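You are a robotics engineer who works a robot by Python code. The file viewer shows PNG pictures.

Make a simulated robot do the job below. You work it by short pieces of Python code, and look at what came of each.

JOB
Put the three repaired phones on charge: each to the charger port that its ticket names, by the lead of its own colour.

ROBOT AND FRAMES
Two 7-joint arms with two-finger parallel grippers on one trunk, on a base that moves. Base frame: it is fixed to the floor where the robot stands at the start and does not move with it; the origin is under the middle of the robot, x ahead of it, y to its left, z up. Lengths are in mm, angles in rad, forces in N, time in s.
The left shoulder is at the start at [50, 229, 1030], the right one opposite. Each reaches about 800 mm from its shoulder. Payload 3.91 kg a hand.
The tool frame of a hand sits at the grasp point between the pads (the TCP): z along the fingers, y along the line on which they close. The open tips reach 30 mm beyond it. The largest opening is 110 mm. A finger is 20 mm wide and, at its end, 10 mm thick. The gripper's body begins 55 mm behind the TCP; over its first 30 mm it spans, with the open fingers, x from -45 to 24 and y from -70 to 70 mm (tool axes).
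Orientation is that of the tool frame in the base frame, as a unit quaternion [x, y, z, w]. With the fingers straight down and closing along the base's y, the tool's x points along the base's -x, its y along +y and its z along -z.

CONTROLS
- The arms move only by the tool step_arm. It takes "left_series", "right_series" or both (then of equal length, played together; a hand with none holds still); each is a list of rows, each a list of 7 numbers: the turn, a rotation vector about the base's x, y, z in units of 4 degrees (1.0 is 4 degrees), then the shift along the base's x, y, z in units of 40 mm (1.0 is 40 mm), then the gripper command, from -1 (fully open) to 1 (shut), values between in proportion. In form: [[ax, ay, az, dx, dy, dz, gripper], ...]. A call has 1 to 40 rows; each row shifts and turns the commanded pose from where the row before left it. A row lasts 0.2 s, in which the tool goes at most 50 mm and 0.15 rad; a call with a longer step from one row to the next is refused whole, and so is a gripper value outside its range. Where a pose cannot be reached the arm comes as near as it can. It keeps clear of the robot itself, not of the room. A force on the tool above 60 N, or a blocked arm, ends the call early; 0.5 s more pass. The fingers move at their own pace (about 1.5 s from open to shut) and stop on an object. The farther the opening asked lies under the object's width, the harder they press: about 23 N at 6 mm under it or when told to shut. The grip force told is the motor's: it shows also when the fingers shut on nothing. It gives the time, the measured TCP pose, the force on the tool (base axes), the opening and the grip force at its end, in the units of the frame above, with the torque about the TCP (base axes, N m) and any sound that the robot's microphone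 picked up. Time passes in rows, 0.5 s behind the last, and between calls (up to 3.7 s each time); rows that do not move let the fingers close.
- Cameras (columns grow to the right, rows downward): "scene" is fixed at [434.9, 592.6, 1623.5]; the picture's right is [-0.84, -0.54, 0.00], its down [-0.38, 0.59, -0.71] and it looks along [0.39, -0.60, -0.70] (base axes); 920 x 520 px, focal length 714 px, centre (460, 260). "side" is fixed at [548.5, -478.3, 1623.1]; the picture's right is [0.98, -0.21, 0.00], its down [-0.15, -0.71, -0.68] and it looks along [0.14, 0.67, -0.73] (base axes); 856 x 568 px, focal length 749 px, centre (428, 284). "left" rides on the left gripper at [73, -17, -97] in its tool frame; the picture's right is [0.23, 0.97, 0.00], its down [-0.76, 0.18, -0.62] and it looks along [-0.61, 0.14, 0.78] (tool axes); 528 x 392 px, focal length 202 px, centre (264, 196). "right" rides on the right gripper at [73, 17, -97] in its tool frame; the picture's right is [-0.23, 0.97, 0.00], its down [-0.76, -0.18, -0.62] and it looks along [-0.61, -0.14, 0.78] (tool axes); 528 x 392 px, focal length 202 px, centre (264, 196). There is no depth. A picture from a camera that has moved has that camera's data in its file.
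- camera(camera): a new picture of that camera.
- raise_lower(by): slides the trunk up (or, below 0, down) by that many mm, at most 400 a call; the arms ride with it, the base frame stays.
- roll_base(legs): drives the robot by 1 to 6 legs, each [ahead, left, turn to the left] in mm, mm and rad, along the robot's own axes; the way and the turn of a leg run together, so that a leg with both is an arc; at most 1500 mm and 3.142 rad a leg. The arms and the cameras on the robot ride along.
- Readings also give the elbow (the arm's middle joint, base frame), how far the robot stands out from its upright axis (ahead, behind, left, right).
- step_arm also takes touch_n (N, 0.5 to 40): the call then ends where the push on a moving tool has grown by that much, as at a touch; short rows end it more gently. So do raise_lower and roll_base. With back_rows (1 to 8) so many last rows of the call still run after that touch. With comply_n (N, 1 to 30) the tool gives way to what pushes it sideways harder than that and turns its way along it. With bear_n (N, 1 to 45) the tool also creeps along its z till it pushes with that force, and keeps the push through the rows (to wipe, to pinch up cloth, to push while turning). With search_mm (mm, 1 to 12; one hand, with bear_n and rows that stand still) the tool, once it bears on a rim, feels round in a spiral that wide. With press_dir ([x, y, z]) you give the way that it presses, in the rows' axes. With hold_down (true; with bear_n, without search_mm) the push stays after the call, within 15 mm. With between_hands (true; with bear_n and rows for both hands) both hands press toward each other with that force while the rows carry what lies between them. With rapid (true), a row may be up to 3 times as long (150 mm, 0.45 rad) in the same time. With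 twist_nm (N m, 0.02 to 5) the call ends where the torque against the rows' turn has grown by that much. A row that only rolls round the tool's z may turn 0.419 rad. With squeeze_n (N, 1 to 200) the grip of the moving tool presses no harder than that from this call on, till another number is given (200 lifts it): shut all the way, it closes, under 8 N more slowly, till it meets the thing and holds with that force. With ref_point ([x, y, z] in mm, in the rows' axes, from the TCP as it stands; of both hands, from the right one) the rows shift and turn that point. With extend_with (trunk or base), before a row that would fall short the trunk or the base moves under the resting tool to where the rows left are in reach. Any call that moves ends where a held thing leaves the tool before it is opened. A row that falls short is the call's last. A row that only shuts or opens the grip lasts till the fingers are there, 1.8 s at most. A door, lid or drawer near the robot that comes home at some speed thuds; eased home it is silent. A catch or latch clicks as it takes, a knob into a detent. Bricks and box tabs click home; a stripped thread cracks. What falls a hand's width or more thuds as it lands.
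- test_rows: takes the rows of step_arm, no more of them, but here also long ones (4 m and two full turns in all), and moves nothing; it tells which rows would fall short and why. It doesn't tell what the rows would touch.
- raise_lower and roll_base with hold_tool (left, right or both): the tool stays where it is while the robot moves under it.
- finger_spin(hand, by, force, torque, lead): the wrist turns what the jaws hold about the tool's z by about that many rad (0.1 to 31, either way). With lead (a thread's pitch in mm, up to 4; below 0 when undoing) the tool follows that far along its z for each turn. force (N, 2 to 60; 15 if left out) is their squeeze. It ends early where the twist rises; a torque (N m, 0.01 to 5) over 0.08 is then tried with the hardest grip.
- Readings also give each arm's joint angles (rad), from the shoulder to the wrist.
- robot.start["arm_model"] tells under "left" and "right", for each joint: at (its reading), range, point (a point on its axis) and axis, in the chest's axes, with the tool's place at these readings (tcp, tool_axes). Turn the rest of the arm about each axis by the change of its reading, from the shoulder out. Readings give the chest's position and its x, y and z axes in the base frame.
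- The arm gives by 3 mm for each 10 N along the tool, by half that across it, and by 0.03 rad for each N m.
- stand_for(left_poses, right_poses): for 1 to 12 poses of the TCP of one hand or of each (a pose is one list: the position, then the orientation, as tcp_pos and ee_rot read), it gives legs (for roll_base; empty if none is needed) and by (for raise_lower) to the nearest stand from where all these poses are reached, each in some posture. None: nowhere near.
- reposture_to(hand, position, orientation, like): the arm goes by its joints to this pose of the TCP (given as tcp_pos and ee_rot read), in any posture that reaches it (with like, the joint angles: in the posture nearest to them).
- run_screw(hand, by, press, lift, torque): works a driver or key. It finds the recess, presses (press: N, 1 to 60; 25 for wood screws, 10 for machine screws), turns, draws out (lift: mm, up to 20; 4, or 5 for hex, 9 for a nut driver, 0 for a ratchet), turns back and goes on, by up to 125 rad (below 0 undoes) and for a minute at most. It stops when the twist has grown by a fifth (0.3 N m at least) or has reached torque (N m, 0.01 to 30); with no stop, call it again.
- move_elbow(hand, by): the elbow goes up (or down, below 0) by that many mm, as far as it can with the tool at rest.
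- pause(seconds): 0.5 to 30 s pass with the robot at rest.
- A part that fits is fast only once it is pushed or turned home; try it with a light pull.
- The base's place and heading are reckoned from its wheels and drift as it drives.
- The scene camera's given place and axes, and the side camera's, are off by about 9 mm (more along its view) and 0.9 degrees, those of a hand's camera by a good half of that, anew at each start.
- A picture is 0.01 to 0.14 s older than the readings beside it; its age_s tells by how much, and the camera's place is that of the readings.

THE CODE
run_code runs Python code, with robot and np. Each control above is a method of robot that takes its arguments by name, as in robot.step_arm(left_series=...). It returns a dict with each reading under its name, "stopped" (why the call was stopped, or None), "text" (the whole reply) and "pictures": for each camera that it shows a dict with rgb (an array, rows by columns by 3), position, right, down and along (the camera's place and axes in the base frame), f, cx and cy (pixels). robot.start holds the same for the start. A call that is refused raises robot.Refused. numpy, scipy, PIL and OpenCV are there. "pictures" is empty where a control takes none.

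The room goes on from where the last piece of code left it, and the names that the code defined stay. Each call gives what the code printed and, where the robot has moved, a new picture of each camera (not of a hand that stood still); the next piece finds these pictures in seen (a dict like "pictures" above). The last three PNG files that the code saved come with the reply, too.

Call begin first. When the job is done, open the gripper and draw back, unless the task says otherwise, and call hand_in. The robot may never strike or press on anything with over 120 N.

Request:
begin()

```text
The code runs in /workdir/runs/start0.
time_s: 0.0
left_tcp_pos: [414.8, 157.3, 1116.3]
left_ee_rot: [-0.001, 1.0, 0.0, 0.0]
left_contact_force: [0.4, 0.6, 0.1]
left_wrist_torque: [0.0, 0.03, -0.02]
left_opening: 110.0
left_grasp_force: 0.0
left_joint angles: [2.114, 0.599, -1.419, 1.552, 2.053, -2.011, 1.1]
left_elbow: [277.1, 385.1, 1172.2]
right_tcp_pos: [400.7, -113.7, 1154.8]
right_ee_rot: [0.002, 1.0, 0.001, 0.0]
right_contact_force: [-0.3, 0.1, -0.1]
right_wrist_torque: [0.01, 0.0, -0.02]
right_opening: 110.3
right_grasp_force: 0.0
right_joint angles: [2.229, 0.466, -1.461, 1.443, -0.99, 2.011, -1.995]
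right_elbow: [273.9, -353.2, 1207.7]
trunk travel left (down, up): [-250.0, 253.0]
robot x, y, heading: [-0.1, 0.7, 0.001]
stands out: [461.0, 295.0, 454.0, 416.0]
chest position: [-0.2, -0.5, 1030.0]
chest axes: [[1.0, 0.0, 0.0], [0.0, 1.0, 0.0], [0.0, 0.0, 1.0]]
at 0 s; pictures: scene, right, left, side
```

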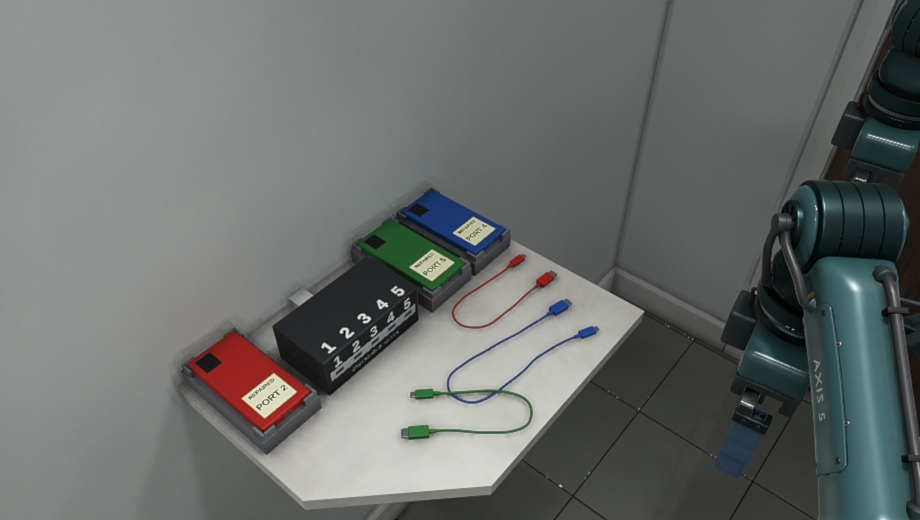

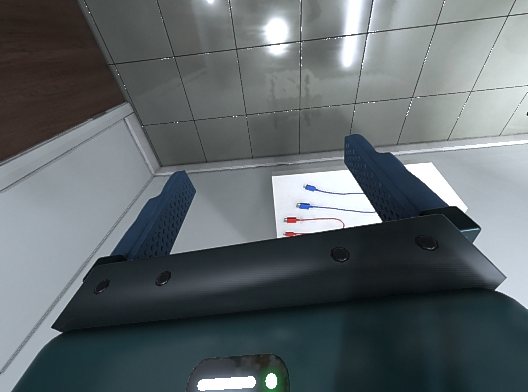

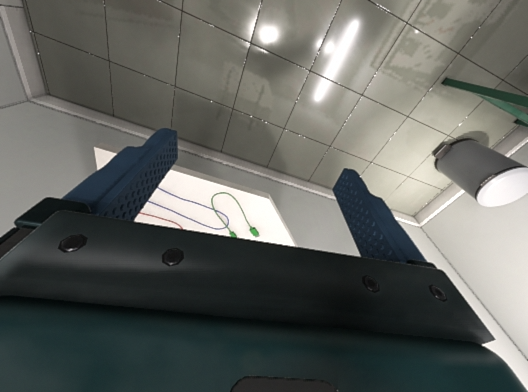

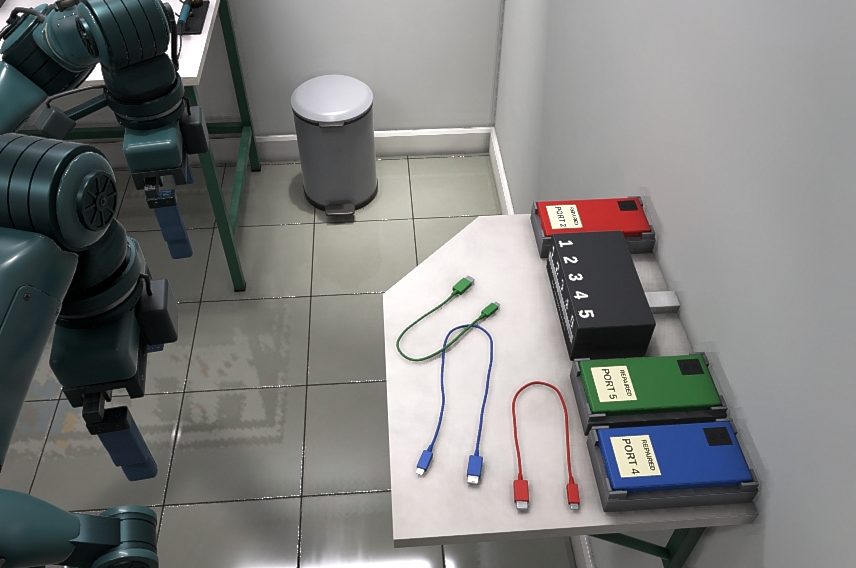

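```python
import numpy as np, cv2
from PIL import Image
S=robot.start
print(S.keys())
for k,p in S['pictures'].items():
    print(k,{a:(np.round(b,4).tolist() if a!='rgb' else b.shape) for a,b in p.items()})
print(S['arm_model'])
def crop(p,x0,y0,x1,y1,s,name):
    im=Image.fromarray(p['rgb'][y0:y1,x0:x1]).resize(((x1-x0)*s,(y1-y0)*s),Image.BICUBIC); im.save(name)
crop(S['pictures']['scene'],160,170,660,520,3,'a.png')
crop(S['pictures']['side'],370,180,780,560,3,'b.png')
```

```text
dict_keys(['stopped', 'text', 'time_s', 'left_tcp_pos', 'left_ee_rot', 'left_contact_force', 'left_wrist_torque', 'left_opening', 'left_grasp_force', 'left_joint angles', 'left_elbow', 'right_tcp_pos', 'right_ee_rot', 'right_contact_force', 'right_wrist_torque', 'right_opening', 'right_grasp_force', 'right_joint angles', 'right_elbow', 'trunk travel left (down, up)', 'robot x, y, heading', 'stands out', 'chest position', 'chest axes', 'pictures', 'arm_model'])
scene {'position': [434.9, 592.6, 1623.5], 'right': [-0.8423, -0.5391, 0.0], 'down': [-0.3769, 0.5889, -0.715], 'along': [0.3854, -0.6022, -0.6991], 'f': 714.3, 'cx': 460.0, 'cy': 260.0, 'age_s': 0.074, 'rgb': (520, 920, 3)}
right {'position': [328.5, -97.7, 1251.1], 'right': [0.2295, 0.9733, 0.0015], 'down': [0.7606, -0.1804, 0.6236], 'along': [0.6072, -0.142, -0.7818], 'f': 202.4, 'cx': 264.0, 'cy': 196.0, 'age_s': 0.076, 'rgb': (392, 528, 3)}
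left {'position': [344.1, 140.0, 1213.7], 'right': [-0.2281, 0.9737, -0.0003], 'down': [0.7604, 0.1783, 0.6244], 'along': [0.608, 0.1422, -0.7811], 'f': 202.4, 'cx': 264.0, 'cy': 196.0, 'age_s': 0.081, 'rgb': (392, 528, 3)}
side {'position': [548.5, -478.3, 1623.1], 'right': [0.9775, -0.211, 0.0], 'down': [-0.1538, -0.7123, -0.6848], 'along': [0.1445, 0.6694, -0.7287], 'f': 749.4, 'cx': 428.0, 'cy': 284.0, 'age_s': 0.098, 'rgb': (568, 856, 3)}
{'left': {'at': [2.11359, 0.59917, -1.41843, 1.55195, 2.05233, -2.0101, 1.09973], 'range': [[-1.15192, 2.96706], [-0.40143, 2.56563], [-2.56563, 2.56563], [0.03491, 2.51327], [-2.86234, 2.86234], [-2.00713, 2.00713], [-3.00197, 3.00197]], 'point': [[50.0, 164.6, 0.0], [50.0, 229.0, 0.0], [115.8, 281.4, 39.7], [277.2, 387.5, 140.6], [330.7, 321.7, 189.9], [414.8, 157.4, 276.8], [414.8, 157.4, 221.8]], 'axis': [[0.0, -1.0, 0.0], [-0.5166, 0.0, 0.8562], [-0.7071, -0.5639, -0.4266], [0.5839, -0.1254, -0.8021], [-0.4121, 0.8055, -0.4259], [-0.8904, -0.4553, 0.0004], [0.0, 0.0009, 1.0]], 'slides': [False, False, False, False, False, False, False], 'tcp': [414.8, 157.3, 86.8], 'tool_axes': [[-1.0, -0.0016, 0.0], [-0.0016, 1.0, -0.0009], [0.0, -0.0009, -1.0]]}, 'right': {'at': [2.22879, 0.466, -1.46154, 1.44286, -0.9903, 2.00992, -1.99456], 'range': [[-1.15192, 2.96706], [-0.40143, 2.56563], [-2.56563, 2.56563], [0.03491, 2.51327], [-2.86234, 2.86234], [-2.00713, 2.00713], [-3.00197, 3.00197]], 'point': [[50.0, -164.6, 0.0], [50.0, -229.0, 0.0], [115.7, -270.8, 50.8], [274.9, -350.5, 176.5], [324.1, -282.7, 227.3], [400.5, -114.7, 314.3], [400.6, -114.6, 259.3]], 'axis': [[0.0, -1.0, 0.0], [0.6115, 0.0, -0.7913], [0.7069, -0.4494, 0.5462], [-0.6466, -0.0974, 0.7566], [0.3746, 0.8235, 0.4261], [-0.9103, 0.414, 0.0002], [0.0002, 0.001, -1.0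]], 'slides': [False, False, False, False, False, False, False], 'tcp': [400.6, -114.5, 124.3], 'tool_axes': [[-1.0, 0.0031, -0.0002], [0.0031, 1.0, 0.001], [0.0002, 0.001, -1.0]]}}
at 0 s; pictures: a.png, b.png
```

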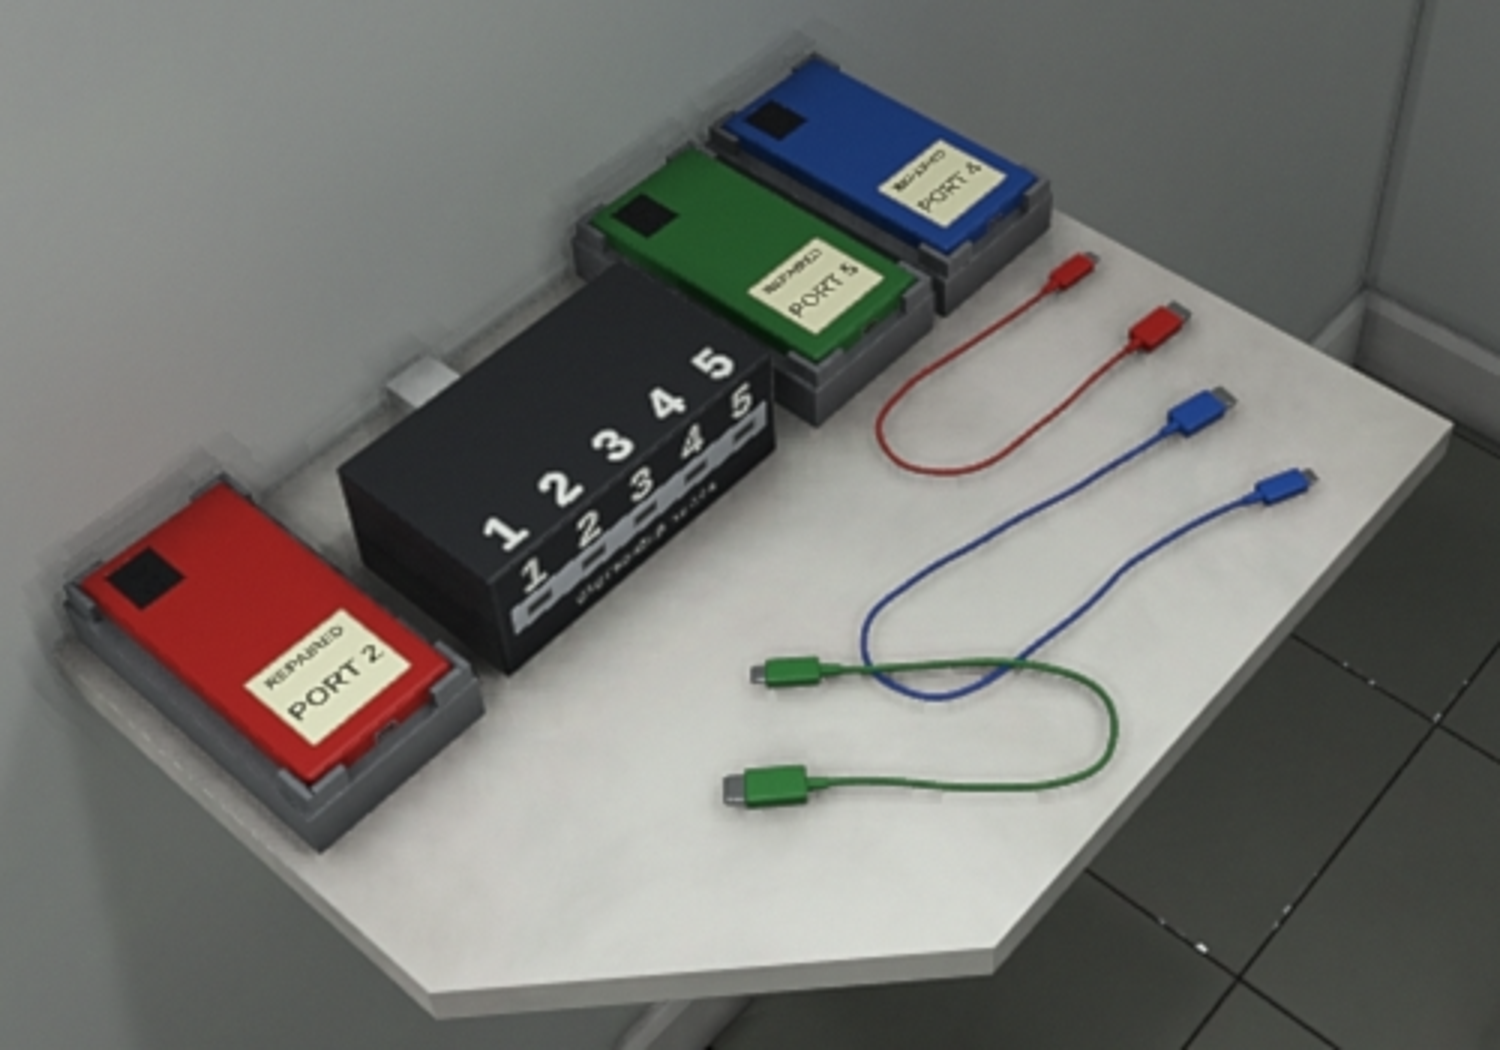

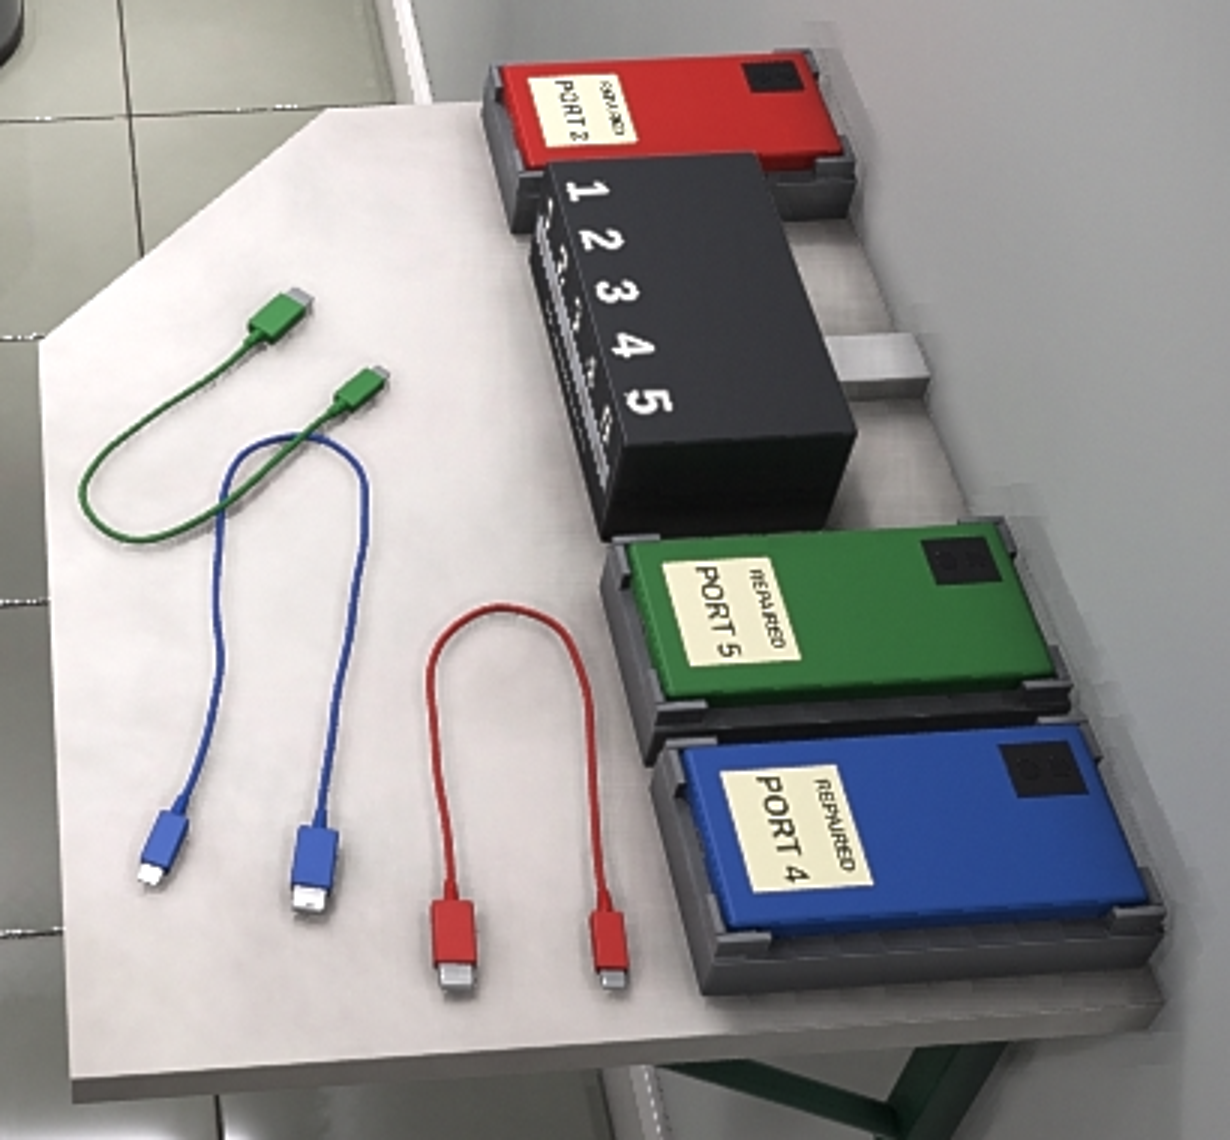

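```python
from scipy.spatial.transform import Rotation as Rot
np.set_printoptions(precision=2,suppress=True,linewidth=160)
def ray(p,u,v):
    d=np.array(p['along'])+np.array(p['right'])*(u-p['cx'])/p['f']+np.array(p['down'])*(v-p['cy'])/p['f']
    return np.array(p['position'],float),d/np.linalg.norm(d)
def tri(obs):
    A=np.zeros((3,3));b=np.zeros(3);R=[]
    for p,u,v in obs:
        o,d=ray(p,u,v);M=np.eye(3)-np.outer(d,d);A+=M;b+=M@o;R.append((o,M))
    x=np.linalg.solve(A,b)
    return x,[round(float(np.linalg.norm(M@(x-o))),2) for o,M in R]
def onz(p,u,v,z):
    o,d=ray(p,u,v);return o+d*(z-o[2])/d[2]
def proj(p,X):
    d=np.array(X,float)-np.array(p['position']);z=d@np.array(p['along'])
    return np.array([p['cx']+p['f']*(d@np.array(p['right']))/z,p['cy']+p['f']*(d@np.array(p['down']))/z])
sc=S['pictures']['scene'];sd=S['pictures']['side']
def A(u,v): return (sc,160+(u+.5)/3-.5,170+(v+.5)/3-.5)
def B(u,v): return (sd,370+(u+.5)/3-.5,180+(v+.5)/3-.5)
pts={'tab_nearR':((1450,425),(72,1078)),'tab_nearL':((993,947),(41,340)),'tab_L':((430,992),(327,110)),
'redA':((1157,326),(453,930)),'redC':((1072,271),(609,937)),'blueA':((1197,412),(315,855)),'blueC':((1283,486),(165,838)),
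'grnA':((776,783),(277,317)),'grnC':((792,670),(360,390)),
'chg_top_front_1':((492,582),(550,163)),'chg_top_front_5':((772,355),(625,446)),'chg_top_back_1':((338,470),(758,153)),'chg_top_back_5':((622,262),(857,433)),
'chg_bot_5':((776,450),(604,538)),
'n1':((505,532),(587,190)),'n5':((714,364),(648,402)),
'redtick':((328,677),(582,110)),'grntick':((816,285),(731,612)),'bluetick':((942,184),(797,828))}
for k,(a,b) in pts.items(): print(k,*tri([A(*a),B(*b)]))
```

```text
tab_nearR [ 584.28 -127.32  849.4 ] [2.35, 2.35]
tab_nearL [632.11 225.57 851.42] [4.76, 4.76]
tab_L [805.62 356.6  847.36] [3.83, 3.83]
redA [ 732.15 -104.42  856.42] [2.94, 2.94]
redC [ 788.49 -118.3   853.97] [3.07, 3.07]
blueA [689.46 -63.47 856.52] [3.34, 3.34]
blueC [635.01 -43.94 856.08] [3.46, 3.46]
grnA [742.97 212.73 855.59] [3.73, 3.73]
grnC [769.63 162.19 854.  ] [3.37, 3.37]
chg_top_front_1 [873.65 226.51 914.61] [4.12, 4.12]
chg_top_front_5 [849.57  58.91 914.79] [3.49, 3.49]
chg_top_back_1 [971.17 214.6  912.32] [4.13, 4.13]
chg_top_back_5 [945.86  46.2  913.39] [3.53, 3.53]
chg_bot_5 [849.95  60.62 850.7 ] [4.07, 4.07]
n1 [884.23 204.46 916.4 ] [3.4, 3.4]
n5 [867.16  78.68 916.02] [2.96, 2.96]
redtick [914.49 286.64 887.6 ] [3.48, 3.48]
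grntick [873.24 -11.02 888.22] [2.91, 2.91]
bluetick [ 860.64 -107.26  887.63] [2.96, 2.96]
at 0 s; pictures: none, as the robot has not moved
```

```python
R0=Rot.from_quat([0,1,0,0])
def Rt(yaw,pitch=0):
    # yaw (deg): heading of tool -x ; pitch (deg): fingers lean forward
    return Rot.from_euler('z',yaw,degrees=True)*Rot.from_euler('y',-pitch,degrees=True)*R0
def P(x,y,z,yaw,pitch=0): return [x,y,z]+Rt(yaw,pitch).as_quat().tolist()
poses=[P(743,213,882,45),P(770,162,882,45),P(689,-63,882,-98),P(635,-44,882,-110),P(732,-104,882,-98),P(788,-118,882,-98),P(850,290,910,-8),P(835,175,910,-8),P(825,80,910,-8),P(800,-100,910,-8),P(700,100,1000,-8)]
for kw in (dict(left_poses=poses),dict(right_poses=poses)):
    r=robot.stand_for(**kw);print(r['text'])
crop(sc,310,280,430,400,9,'a.png')
```

```text
legs: [[375.0, -150.0, 0.0]]
by: 0.0
legs: [[375.0, 300.0, 0.0]]
by: 0.0
at 0 s; pictures: scene, side, a.png
```

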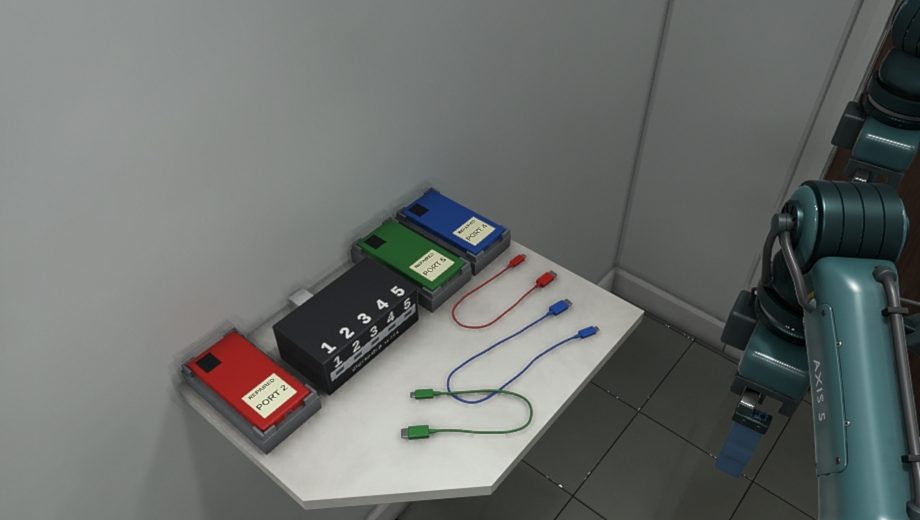

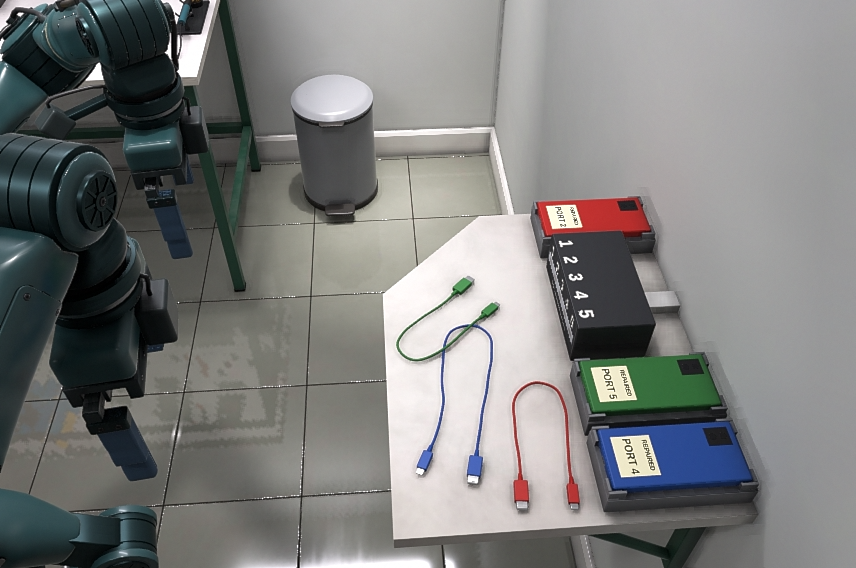

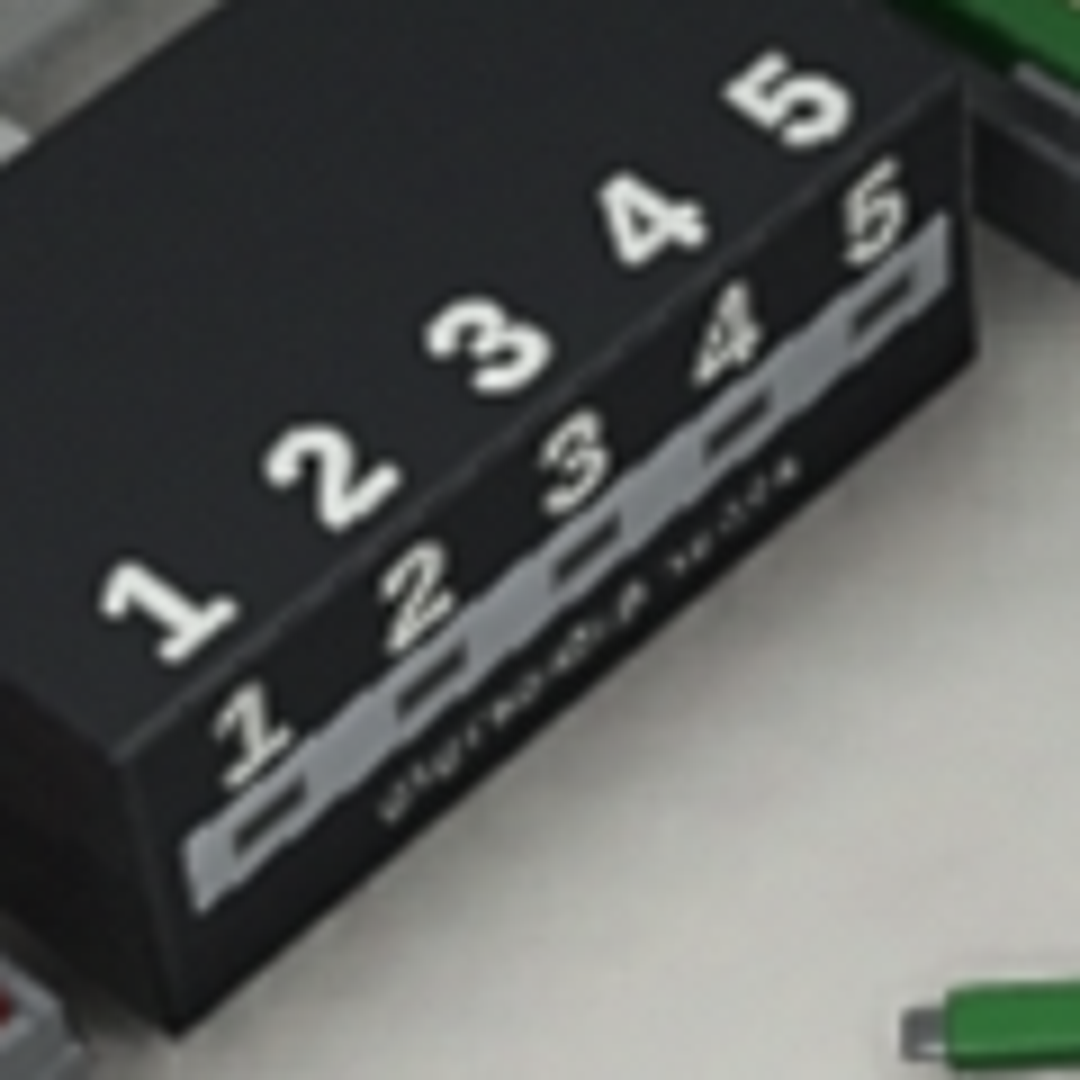

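```python
from scipy.optimize import least_squares
AM=S['arm_model']
def fk(h,q):
    m=AM[h];Rr=np.eye(3);t=np.zeros(3)
    for i in range(7):
        a=np.array(m['axis'][i]);a=a/np.linalg.norm(a);p=np.array(m['point'][i])
        Ri=Rot.from_rotvec(a*(q[i]-m['at'][i])).as_matrix()
        t=t+Rr@(p-Ri@p);Rr=Rr@Ri
    return Rr@np.array(m['tcp'])+t,Rr@np.array(m['tool_axes']).T
def ik(h,pose,chest,head,q0=None,mar=0.1):
    Rz=Rot.from_euler('z',head).as_matrix()
    p=Rz.T@(np.array(pose[:3])-chest);Rw=Rz.T@Rot.from_quat(pose[3:]).as_matrix()
    rg=np.array(AM[h]['range']);lo=rg[:,0]+mar;hi=rg[:,1]-mar
    q0=np.clip(np.array(AM[h]['at']) if q0 is None else q0,lo+1e-3,hi-1e-3)
    def f(q):
        x,Rr=fk(h,q);return np.r_[x-p,200*Rot.from_matrix(Rr@Rw.T).as_rotvec(),0.05*(q-q0)]
    s=least_squares(f,q0,bounds=(lo,hi),max_nfev=40);return s.x,np.linalg.norm(s.fun[:6])
for chest in ([330,90,1030],[330,90,1130],[330,90,1230],[370,90,1150]):
  for h in ('left','right'):
    print(chest,h,np.array([ik(h,p,np.array(chest),-0.143)[1] for p in poses]).round(0))
for h in ('left','right'):
  for p in poses: print(h,ik(h,p,np.array([340,90,1150]),-0.143)[0])
```

```text
[330, 90, 1030] left [0. 0. 0. 0. 0. 0. 0. 0. 0. 0. 0.]
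[330, 90, 1030] right [ 2.  0.  0.  0.  0.  0. 86. 10.  0.  0.  0.]
[330, 90, 1130] left [0. 0. 0. 0. 0. 0. 0. 0. 0. 0. 0.]
[330, 90, 1130] right [ 2.  0.  0.  0.  0.  0. 85.  8.  0.  0.  0.]
[330, 90, 1230] left [0. 0. 0. 0. 0. 7. 0. 0. 0. 0. 0.]
[330, 90, 1230] right [ 7.  0.  0.  0.  0.  0. 91. 15.  0.  0.  0.]
[370, 90, 1150] left [0. 0. 0. 0. 0. 0. 0. 0. 0. 0. 0.]
[370, 90, 1150] right [ 0.  0.  0.  0.  0.  0. 72.  0.  0.  0.  0.]
left [ 1.45  0.86 -1.7   2.08  1.39 -1.42  2.16]
left [ 1.4   0.68 -1.61  1.91  1.39 -1.47  2.17]
left [ 1.52 -0.05 -1.76  1.55  1.52 -1.38  0.04]
left [ 1.51 -0.03 -1.76  1.76  1.47 -1.4   0.02]
left [ 1.51 -0.19 -1.76  1.22  1.57 -1.38 -0.15]
left [ 1.51 -0.29 -1.78  0.89  1.64 -1.38 -0.39]
left [ 1.43  0.93 -1.54  1.71  1.48 -1.5   0.78]
left [ 1.48  0.65 -1.61  1.68  1.49 -1.49  1.04]
left [ 1.53  0.38 -1.67  1.54  1.53 -1.46  1.17]
left [ 1.57 -0.22 -1.77  0.96  1.68 -1.41  1.17]
left [ 1.67  0.5  -1.54  2.05  1.69 -1.6   1.56]
right [ 1.34 -0.3  -1.57  1.17 -1.8   1.55 -2.6 ]
right [ 1.57 -0.19 -1.84  1.24 -1.48  1.32 -2.65]
right [ 1.53  0.61 -1.79  2.05 -1.72  1.37 -0.12]
right [ 1.46  0.6  -1.75  2.23 -1.79  1.44  0.28]
right [ 1.52  0.68 -1.77  1.91 -1.68  1.37 -0.33]
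right [ 1.49  0.61 -1.71  1.67 -1.66  1.39 -0.5 ]
right [ 1.43 -0.3  -1.57  0.99 -1.72  1.26 -1.85]
right [ 1.45 -0.3  -1.57  0.86 -1.68  1.51 -1.98]
right [ 1.57  0.01 -1.75  1.23 -1.51  1.41 -1.93]
right [ 1.55  0.55 -1.7   1.63 -1.6   1.43 -2.07]
right [ 1.86  0.09 -1.72  1.75 -1.31  1.4  -1.53]
at 0 s; pictures: none, as the robot has not moved
```

```python
r=robot.raise_lower(by=60)
r=robot.roll_base(legs=[[250,70,0],[0,0,-0.143],[95,10,0]])
print(r['text'])
```

```text
time_s: 4.8
left_tcp_pos: [788.1, 168.0, 1175.9]
left_ee_rot: [0.069, 0.998, 0.001, 0.0]
left_contact_force: [-0.3, 0.1, 0.4]
left_wrist_torque: [0.02, 0.01, -0.01]
left_opening: 110.0
left_grasp_force: 0.1
left_joint angles: [2.115, 0.6, -1.421, 1.553, 2.053, -2.007, 1.1]
left_elbow: [683.8, 414.2, 1230.4]
right_tcp_pos: [735.6, -100.3, 1213.6]
right_ee_rot: [0.072, 0.997, 0.0, 0.0]
right_contact_force: [0.8, -0.2, 0.0]
right_wrist_torque: [-0.03, 0.01, 0.0]
right_opening: 110.3
right_grasp_force: 0.1
right_joint angles: [2.227, 0.466, -1.459, 1.443, -0.991, 2.011, -1.993]
right_elbow: [578.6, -316.5, 1266.4]
trunk travel left (down, up): [-310.0, 193.0]
robot x, y, heading: [357.3, 71.4, -0.138]
stands out: [461.0, 295.0, 454.0, 416.0]
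chest position: [355.1, 70.8, 1090.9]
chest axes: [[0.9902, -0.1395, -0.0005], [0.1395, 0.9902, -0.0001], [0.0005, 0.0, 1.0]]
at 5 s; pictures: scene, right, left, side
```

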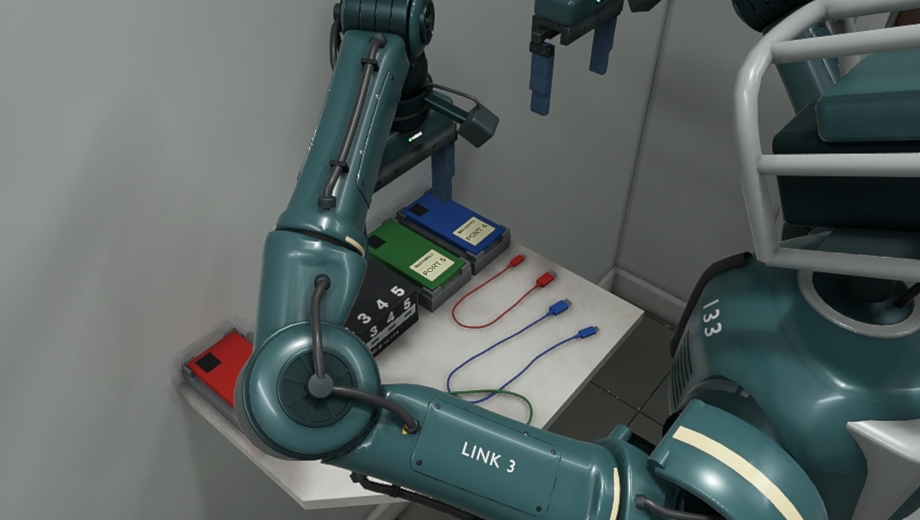

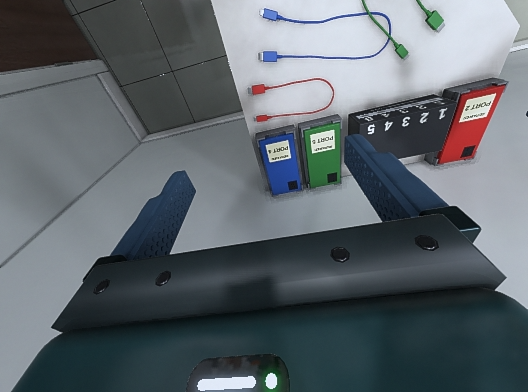

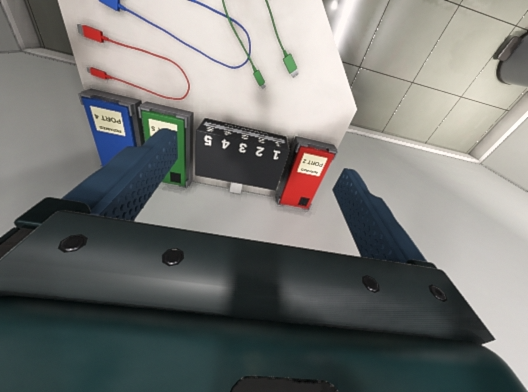

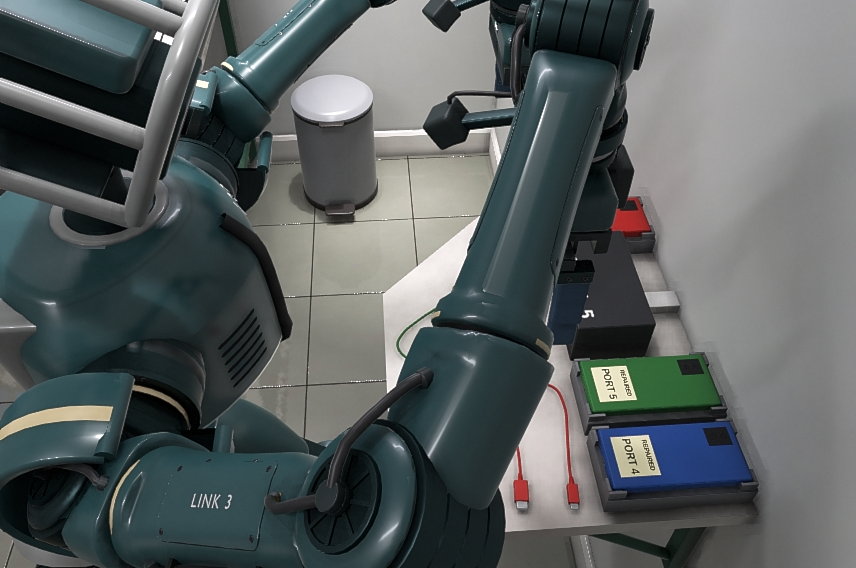

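```python
last=r
GR={'left':-1.0,'right':-1.0}
def g_of(w): return float(np.clip(1-2*w/110.0,-1,1))
def pose(h): return np.array(last[h+'_tcp_pos'],float),Rot.from_quat(last[h+'_ee_rot'])
def rows_to(p0,Ra,p1,Rb,g,v=25,w=0.1,n=None):
    d=np.array(p1,float)-p0;rv=(Rb*Ra.inv()).as_rotvec()
    if n is None: n=max(1,int(np.ceil(max(np.linalg.norm(d)/v,np.linalg.norm(rv)/w))))
    return [list(np.degrees(rv)/4/n)+list(d/40/n)+[g] for _ in range(n)]
def brief(h,r=None):
    r=r or last
    Rr=Rot.from_quat(r[h+'_ee_rot']);e=(Rr*R0.inv()).as_euler('ZYX',degrees=True)
    print(h,'t',r['time_s'],'p',r[h+'_tcp_pos'],'ypr',e.round(2),'F',r[h+'_contact_force'],'T',r[h+'_wrist_torque'],'open',r[h+'_opening'],'gf',r[h+'_grasp_force'],'stop',r['stopped'])
    ex=[l for l in r['text'].split('\n') if not any(l.startswith(s) for s in ('time_s','left_','right_','trunk','robot x','stands out','chest'))]
    if ex: print('   ',ex)
def step(h,rows,**kw):
    global last
    for i in range(0,len(rows),40):
        r=robot.step_arm(**{h+'_series':[[float(x) for x in row] for row in rows[i:i+40]]},**kw);last={**last,**r}
        if r['stopped']: break
    GR[h]=rows[-1][6]
    return r
def go(h,p=None,R=None,w_open=None,v=25,w=0.1,q=False,**kw):
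    p0,Ra=pose(h)
    g=GR[h] if w_open is None else g_of(w_open)
    r=step(h,rows_to(p0,Ra,p0 if p is None else p,Ra if R is None else R,g,v,w),**kw)
    if not q or r['stopped']: brief(h)
    return r
def rel(h,d,v=10,q=False,**kw):
    n=max(1,int(np.ceil(np.linalg.norm(d)/v)))
    r=step(h,[[0,0,0]+list(np.array(d,float)/40/n)+[GR[h]]]*n,**kw)
    if not q or r['stopped']: brief(h)
    return r
LOG=[]
def snap(h):
    r=robot.camera(camera=h);p=r['pictures'][h]
    if h in('left','right'):
        p=dict(p);p['tp'],p['tR']=pose(h);p['hand']=h;p['open']=last[h+'_opening']
    LOG.append(p);return p
def show(p,name,s=3,box=None,flip=False):
    a=p['rgb']
    if box is not None: a=a[box[1]:box[3],box[0]:box[2]]
    if flip: a=a[::-1,::-1]
    Image.fromarray(np.ascontiguousarray(a)).resize((a.shape[1]*s,a.shape[0]*s),Image.BICUBIC).save(name)
go('right',[560,-330,1080],Rt(-8))
go('left',[790,150,960],Rt(-8.2,15))
p=snap('left');show(p,'a.png',3,flip=True)
print(last['text'])
```

```text
right t 8.0 p [571.1, -314.2, 1087.0] ypr [-8.26  0.01  0.11] F [-0.4, 0.0, 0.4] T [0.0, 0.03, 0.0] open 110.3 gf 0.1 stop None
    ['right hand out of reach, approached as far as the arm can: row 13 (row 13: joint 1, 6 at its end (1 is at the shoulder); short by 19.0 mm and 0.0 rad)', "right joints allow a turn about the tool's z of: [5.236, -0.698]"]
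left t 10.3 p [790.3, 148.3, 959.9] ypr [ -8.08 -14.98  -0.09] F [-0.7, -0.4, -0.3] T [0.03, -0.01, 0.02] open 110.0 gf 0.0 stop None
    ["left joints allow a turn about the tool's z of: [4.363, -1.571]"]
time_s: 10.3
left_tcp_pos: [790.3, 148.3, 959.9]
left_ee_rot: [0.07, 0.989, -0.01, 0.13]
left_contact_force: [-0.7, -0.4, -0.3]
left_wrist_torque: [0.03, -0.01, 0.02]
left_opening: 110.0
left_grasp_force: 0.0
left_joint angles: [1.871, 0.749, -1.728, 2.107, 1.529, -1.442, 1.358]
left_elbow: [695.2, 450.5, 1159.0]
right_tcp_pos: [571.0, -314.5, 1086.9]
right_ee_rot: [0.072, 0.997, 0.001, 0.0]
right_contact_force: [0.5, -0.6, -0.1]
right_wrist_torque: [-0.01, 0.02, 0.0]
right_opening: 110.3
right_grasp_force: 0.1
right_joint angles: [2.944, 1.452, -2.274, 2.208, -1.035, 2.011, -2.314]
right_elbow: [353.4, -469.0, 1138.7]
left joints allow a turn about the tool's z of: [4.363, -1.571]
trunk travel left (down, up): [-310.0, 193.0]
robot x, y, heading: [359.5, 71.1, -0.141]
stands out: [448.0, 295.0, 488.0, 600.0]
chest position: [355.7, 70.5, 1091.4]
chest axes: [[0.9902, -0.1395, 0.0001], [0.1395, 0.9902, 0.0], [-0.0001, 0.0, 1.0]]
at 10 s; pictures: scene, right, left, side, a.png
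```

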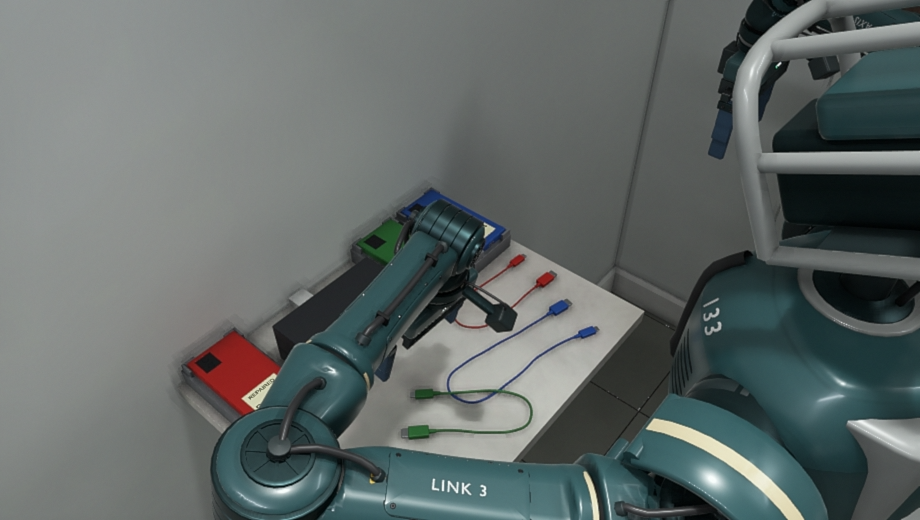

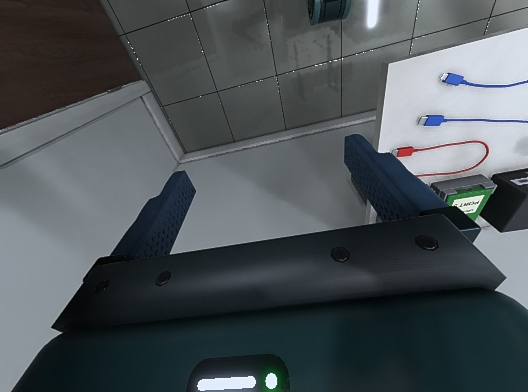

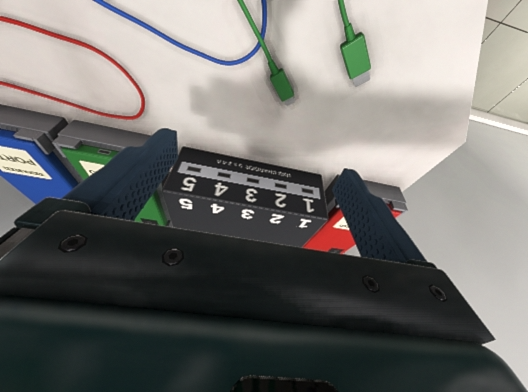

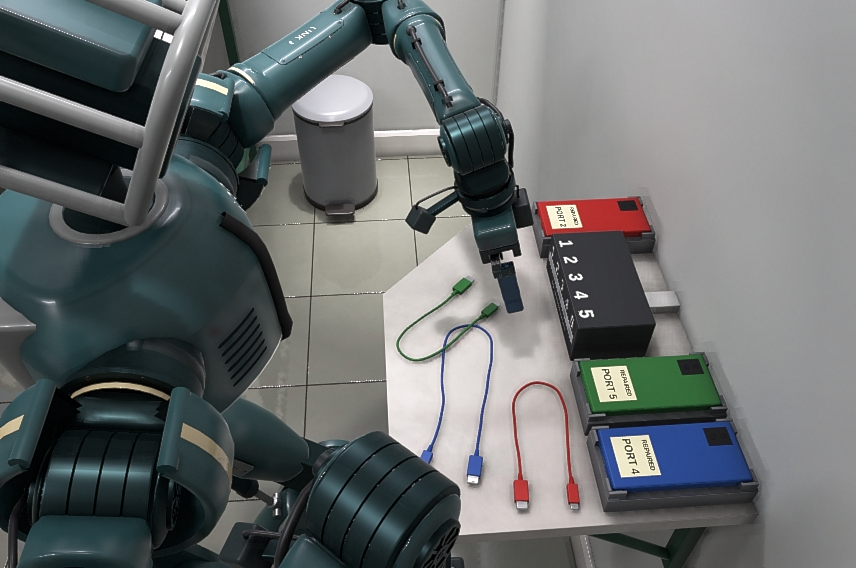

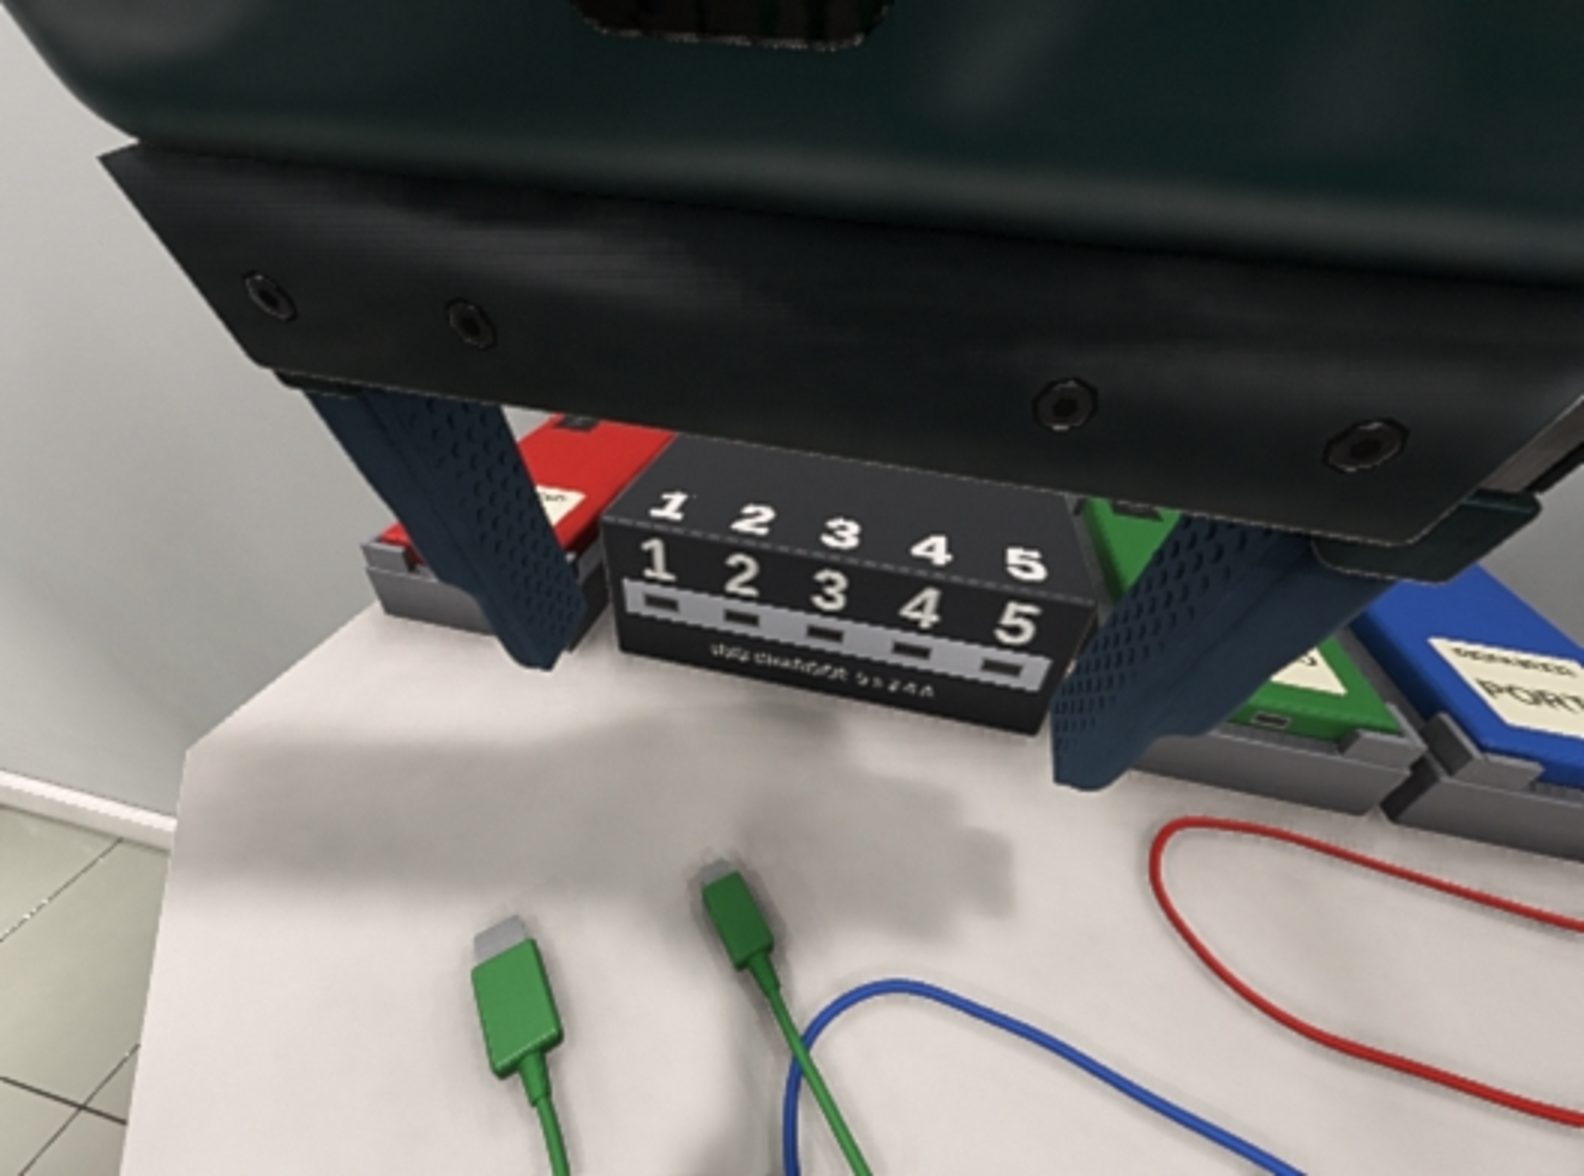

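```python
U=np.array([np.cos(np.radians(-8.2)),np.sin(np.radians(-8.2)),0]);V=np.array([-U[1],U[0],0]);Z=np.array([0,0,1.])
CAL=[p]
views=[([815,145,930],-8.2,30),([835,145,955],-8.2,0),([830,110,965],30,10),([835,180,965],-50,10),([850,290,960],-8.2,10),([820,-10,960],-8.2,10),([800,-100,960],-8.2,10),([830,20,1000],-70,0),([840,140,1040],-8.2,0)]
for pos,yw,pt in views:
    go('left',pos,Rt(yw,pt),v=30,q=True); robot.pause(seconds=0.5) if False else None
    q=snap('left');CAL.append(q)
    print(q['tp'],q['tR'].inv().apply(np.array(q['position'])-q['tp']),last['stopped'])
def mont(L,name,nc=3,flip=True,s=1):
    ims=[(q['rgb'][::-1,::-1] if flip else q['rgb']) if isinstance(q,dict) else q for q in L]
    while len(ims)%nc: ims.append(ims[0]*0)
    a=np.vstack([np.hstack(ims[i:i+nc]) for i in range(0,len(ims),nc)])
    Image.fromarray(a).resize((a.shape[1]*s,a.shape[0]*s),Image.BICUBIC).save(name)
mont(CAL[1:],'a.png')
show(CAL[1],'b.png',6,(130,110,390,260),flip=True)
```

```text
[814.5 144.1 929.7] [ 70.77 -15.23 -97.36] None
[833.3 145.6 954.9] [ 70.93 -15.91 -97.92] None
[832.6 110.5 964.9] [ 72.59 -17.05 -98.84] None
[834.5 181.2 965.8] [ 72.67 -15.64 -98.3 ] None
[849.5 289.  957.2] [ 73.33 -16.62 -98.57] None
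[817.6  -9.9 962.2] [ 70.19 -17.65 -98.21] None
[800.9 -99.8 960.4] [ 70.14 -16.72 -96.4 ] None
[ 831.3   20.4 1000.8] [ 71.56 -15.69 -96.63] None
[ 839.6  140.1 1038.5] [ 71.29 -16.5  -98.66] None
at 29 s; pictures: scene, left, side, a.png, b.png
```

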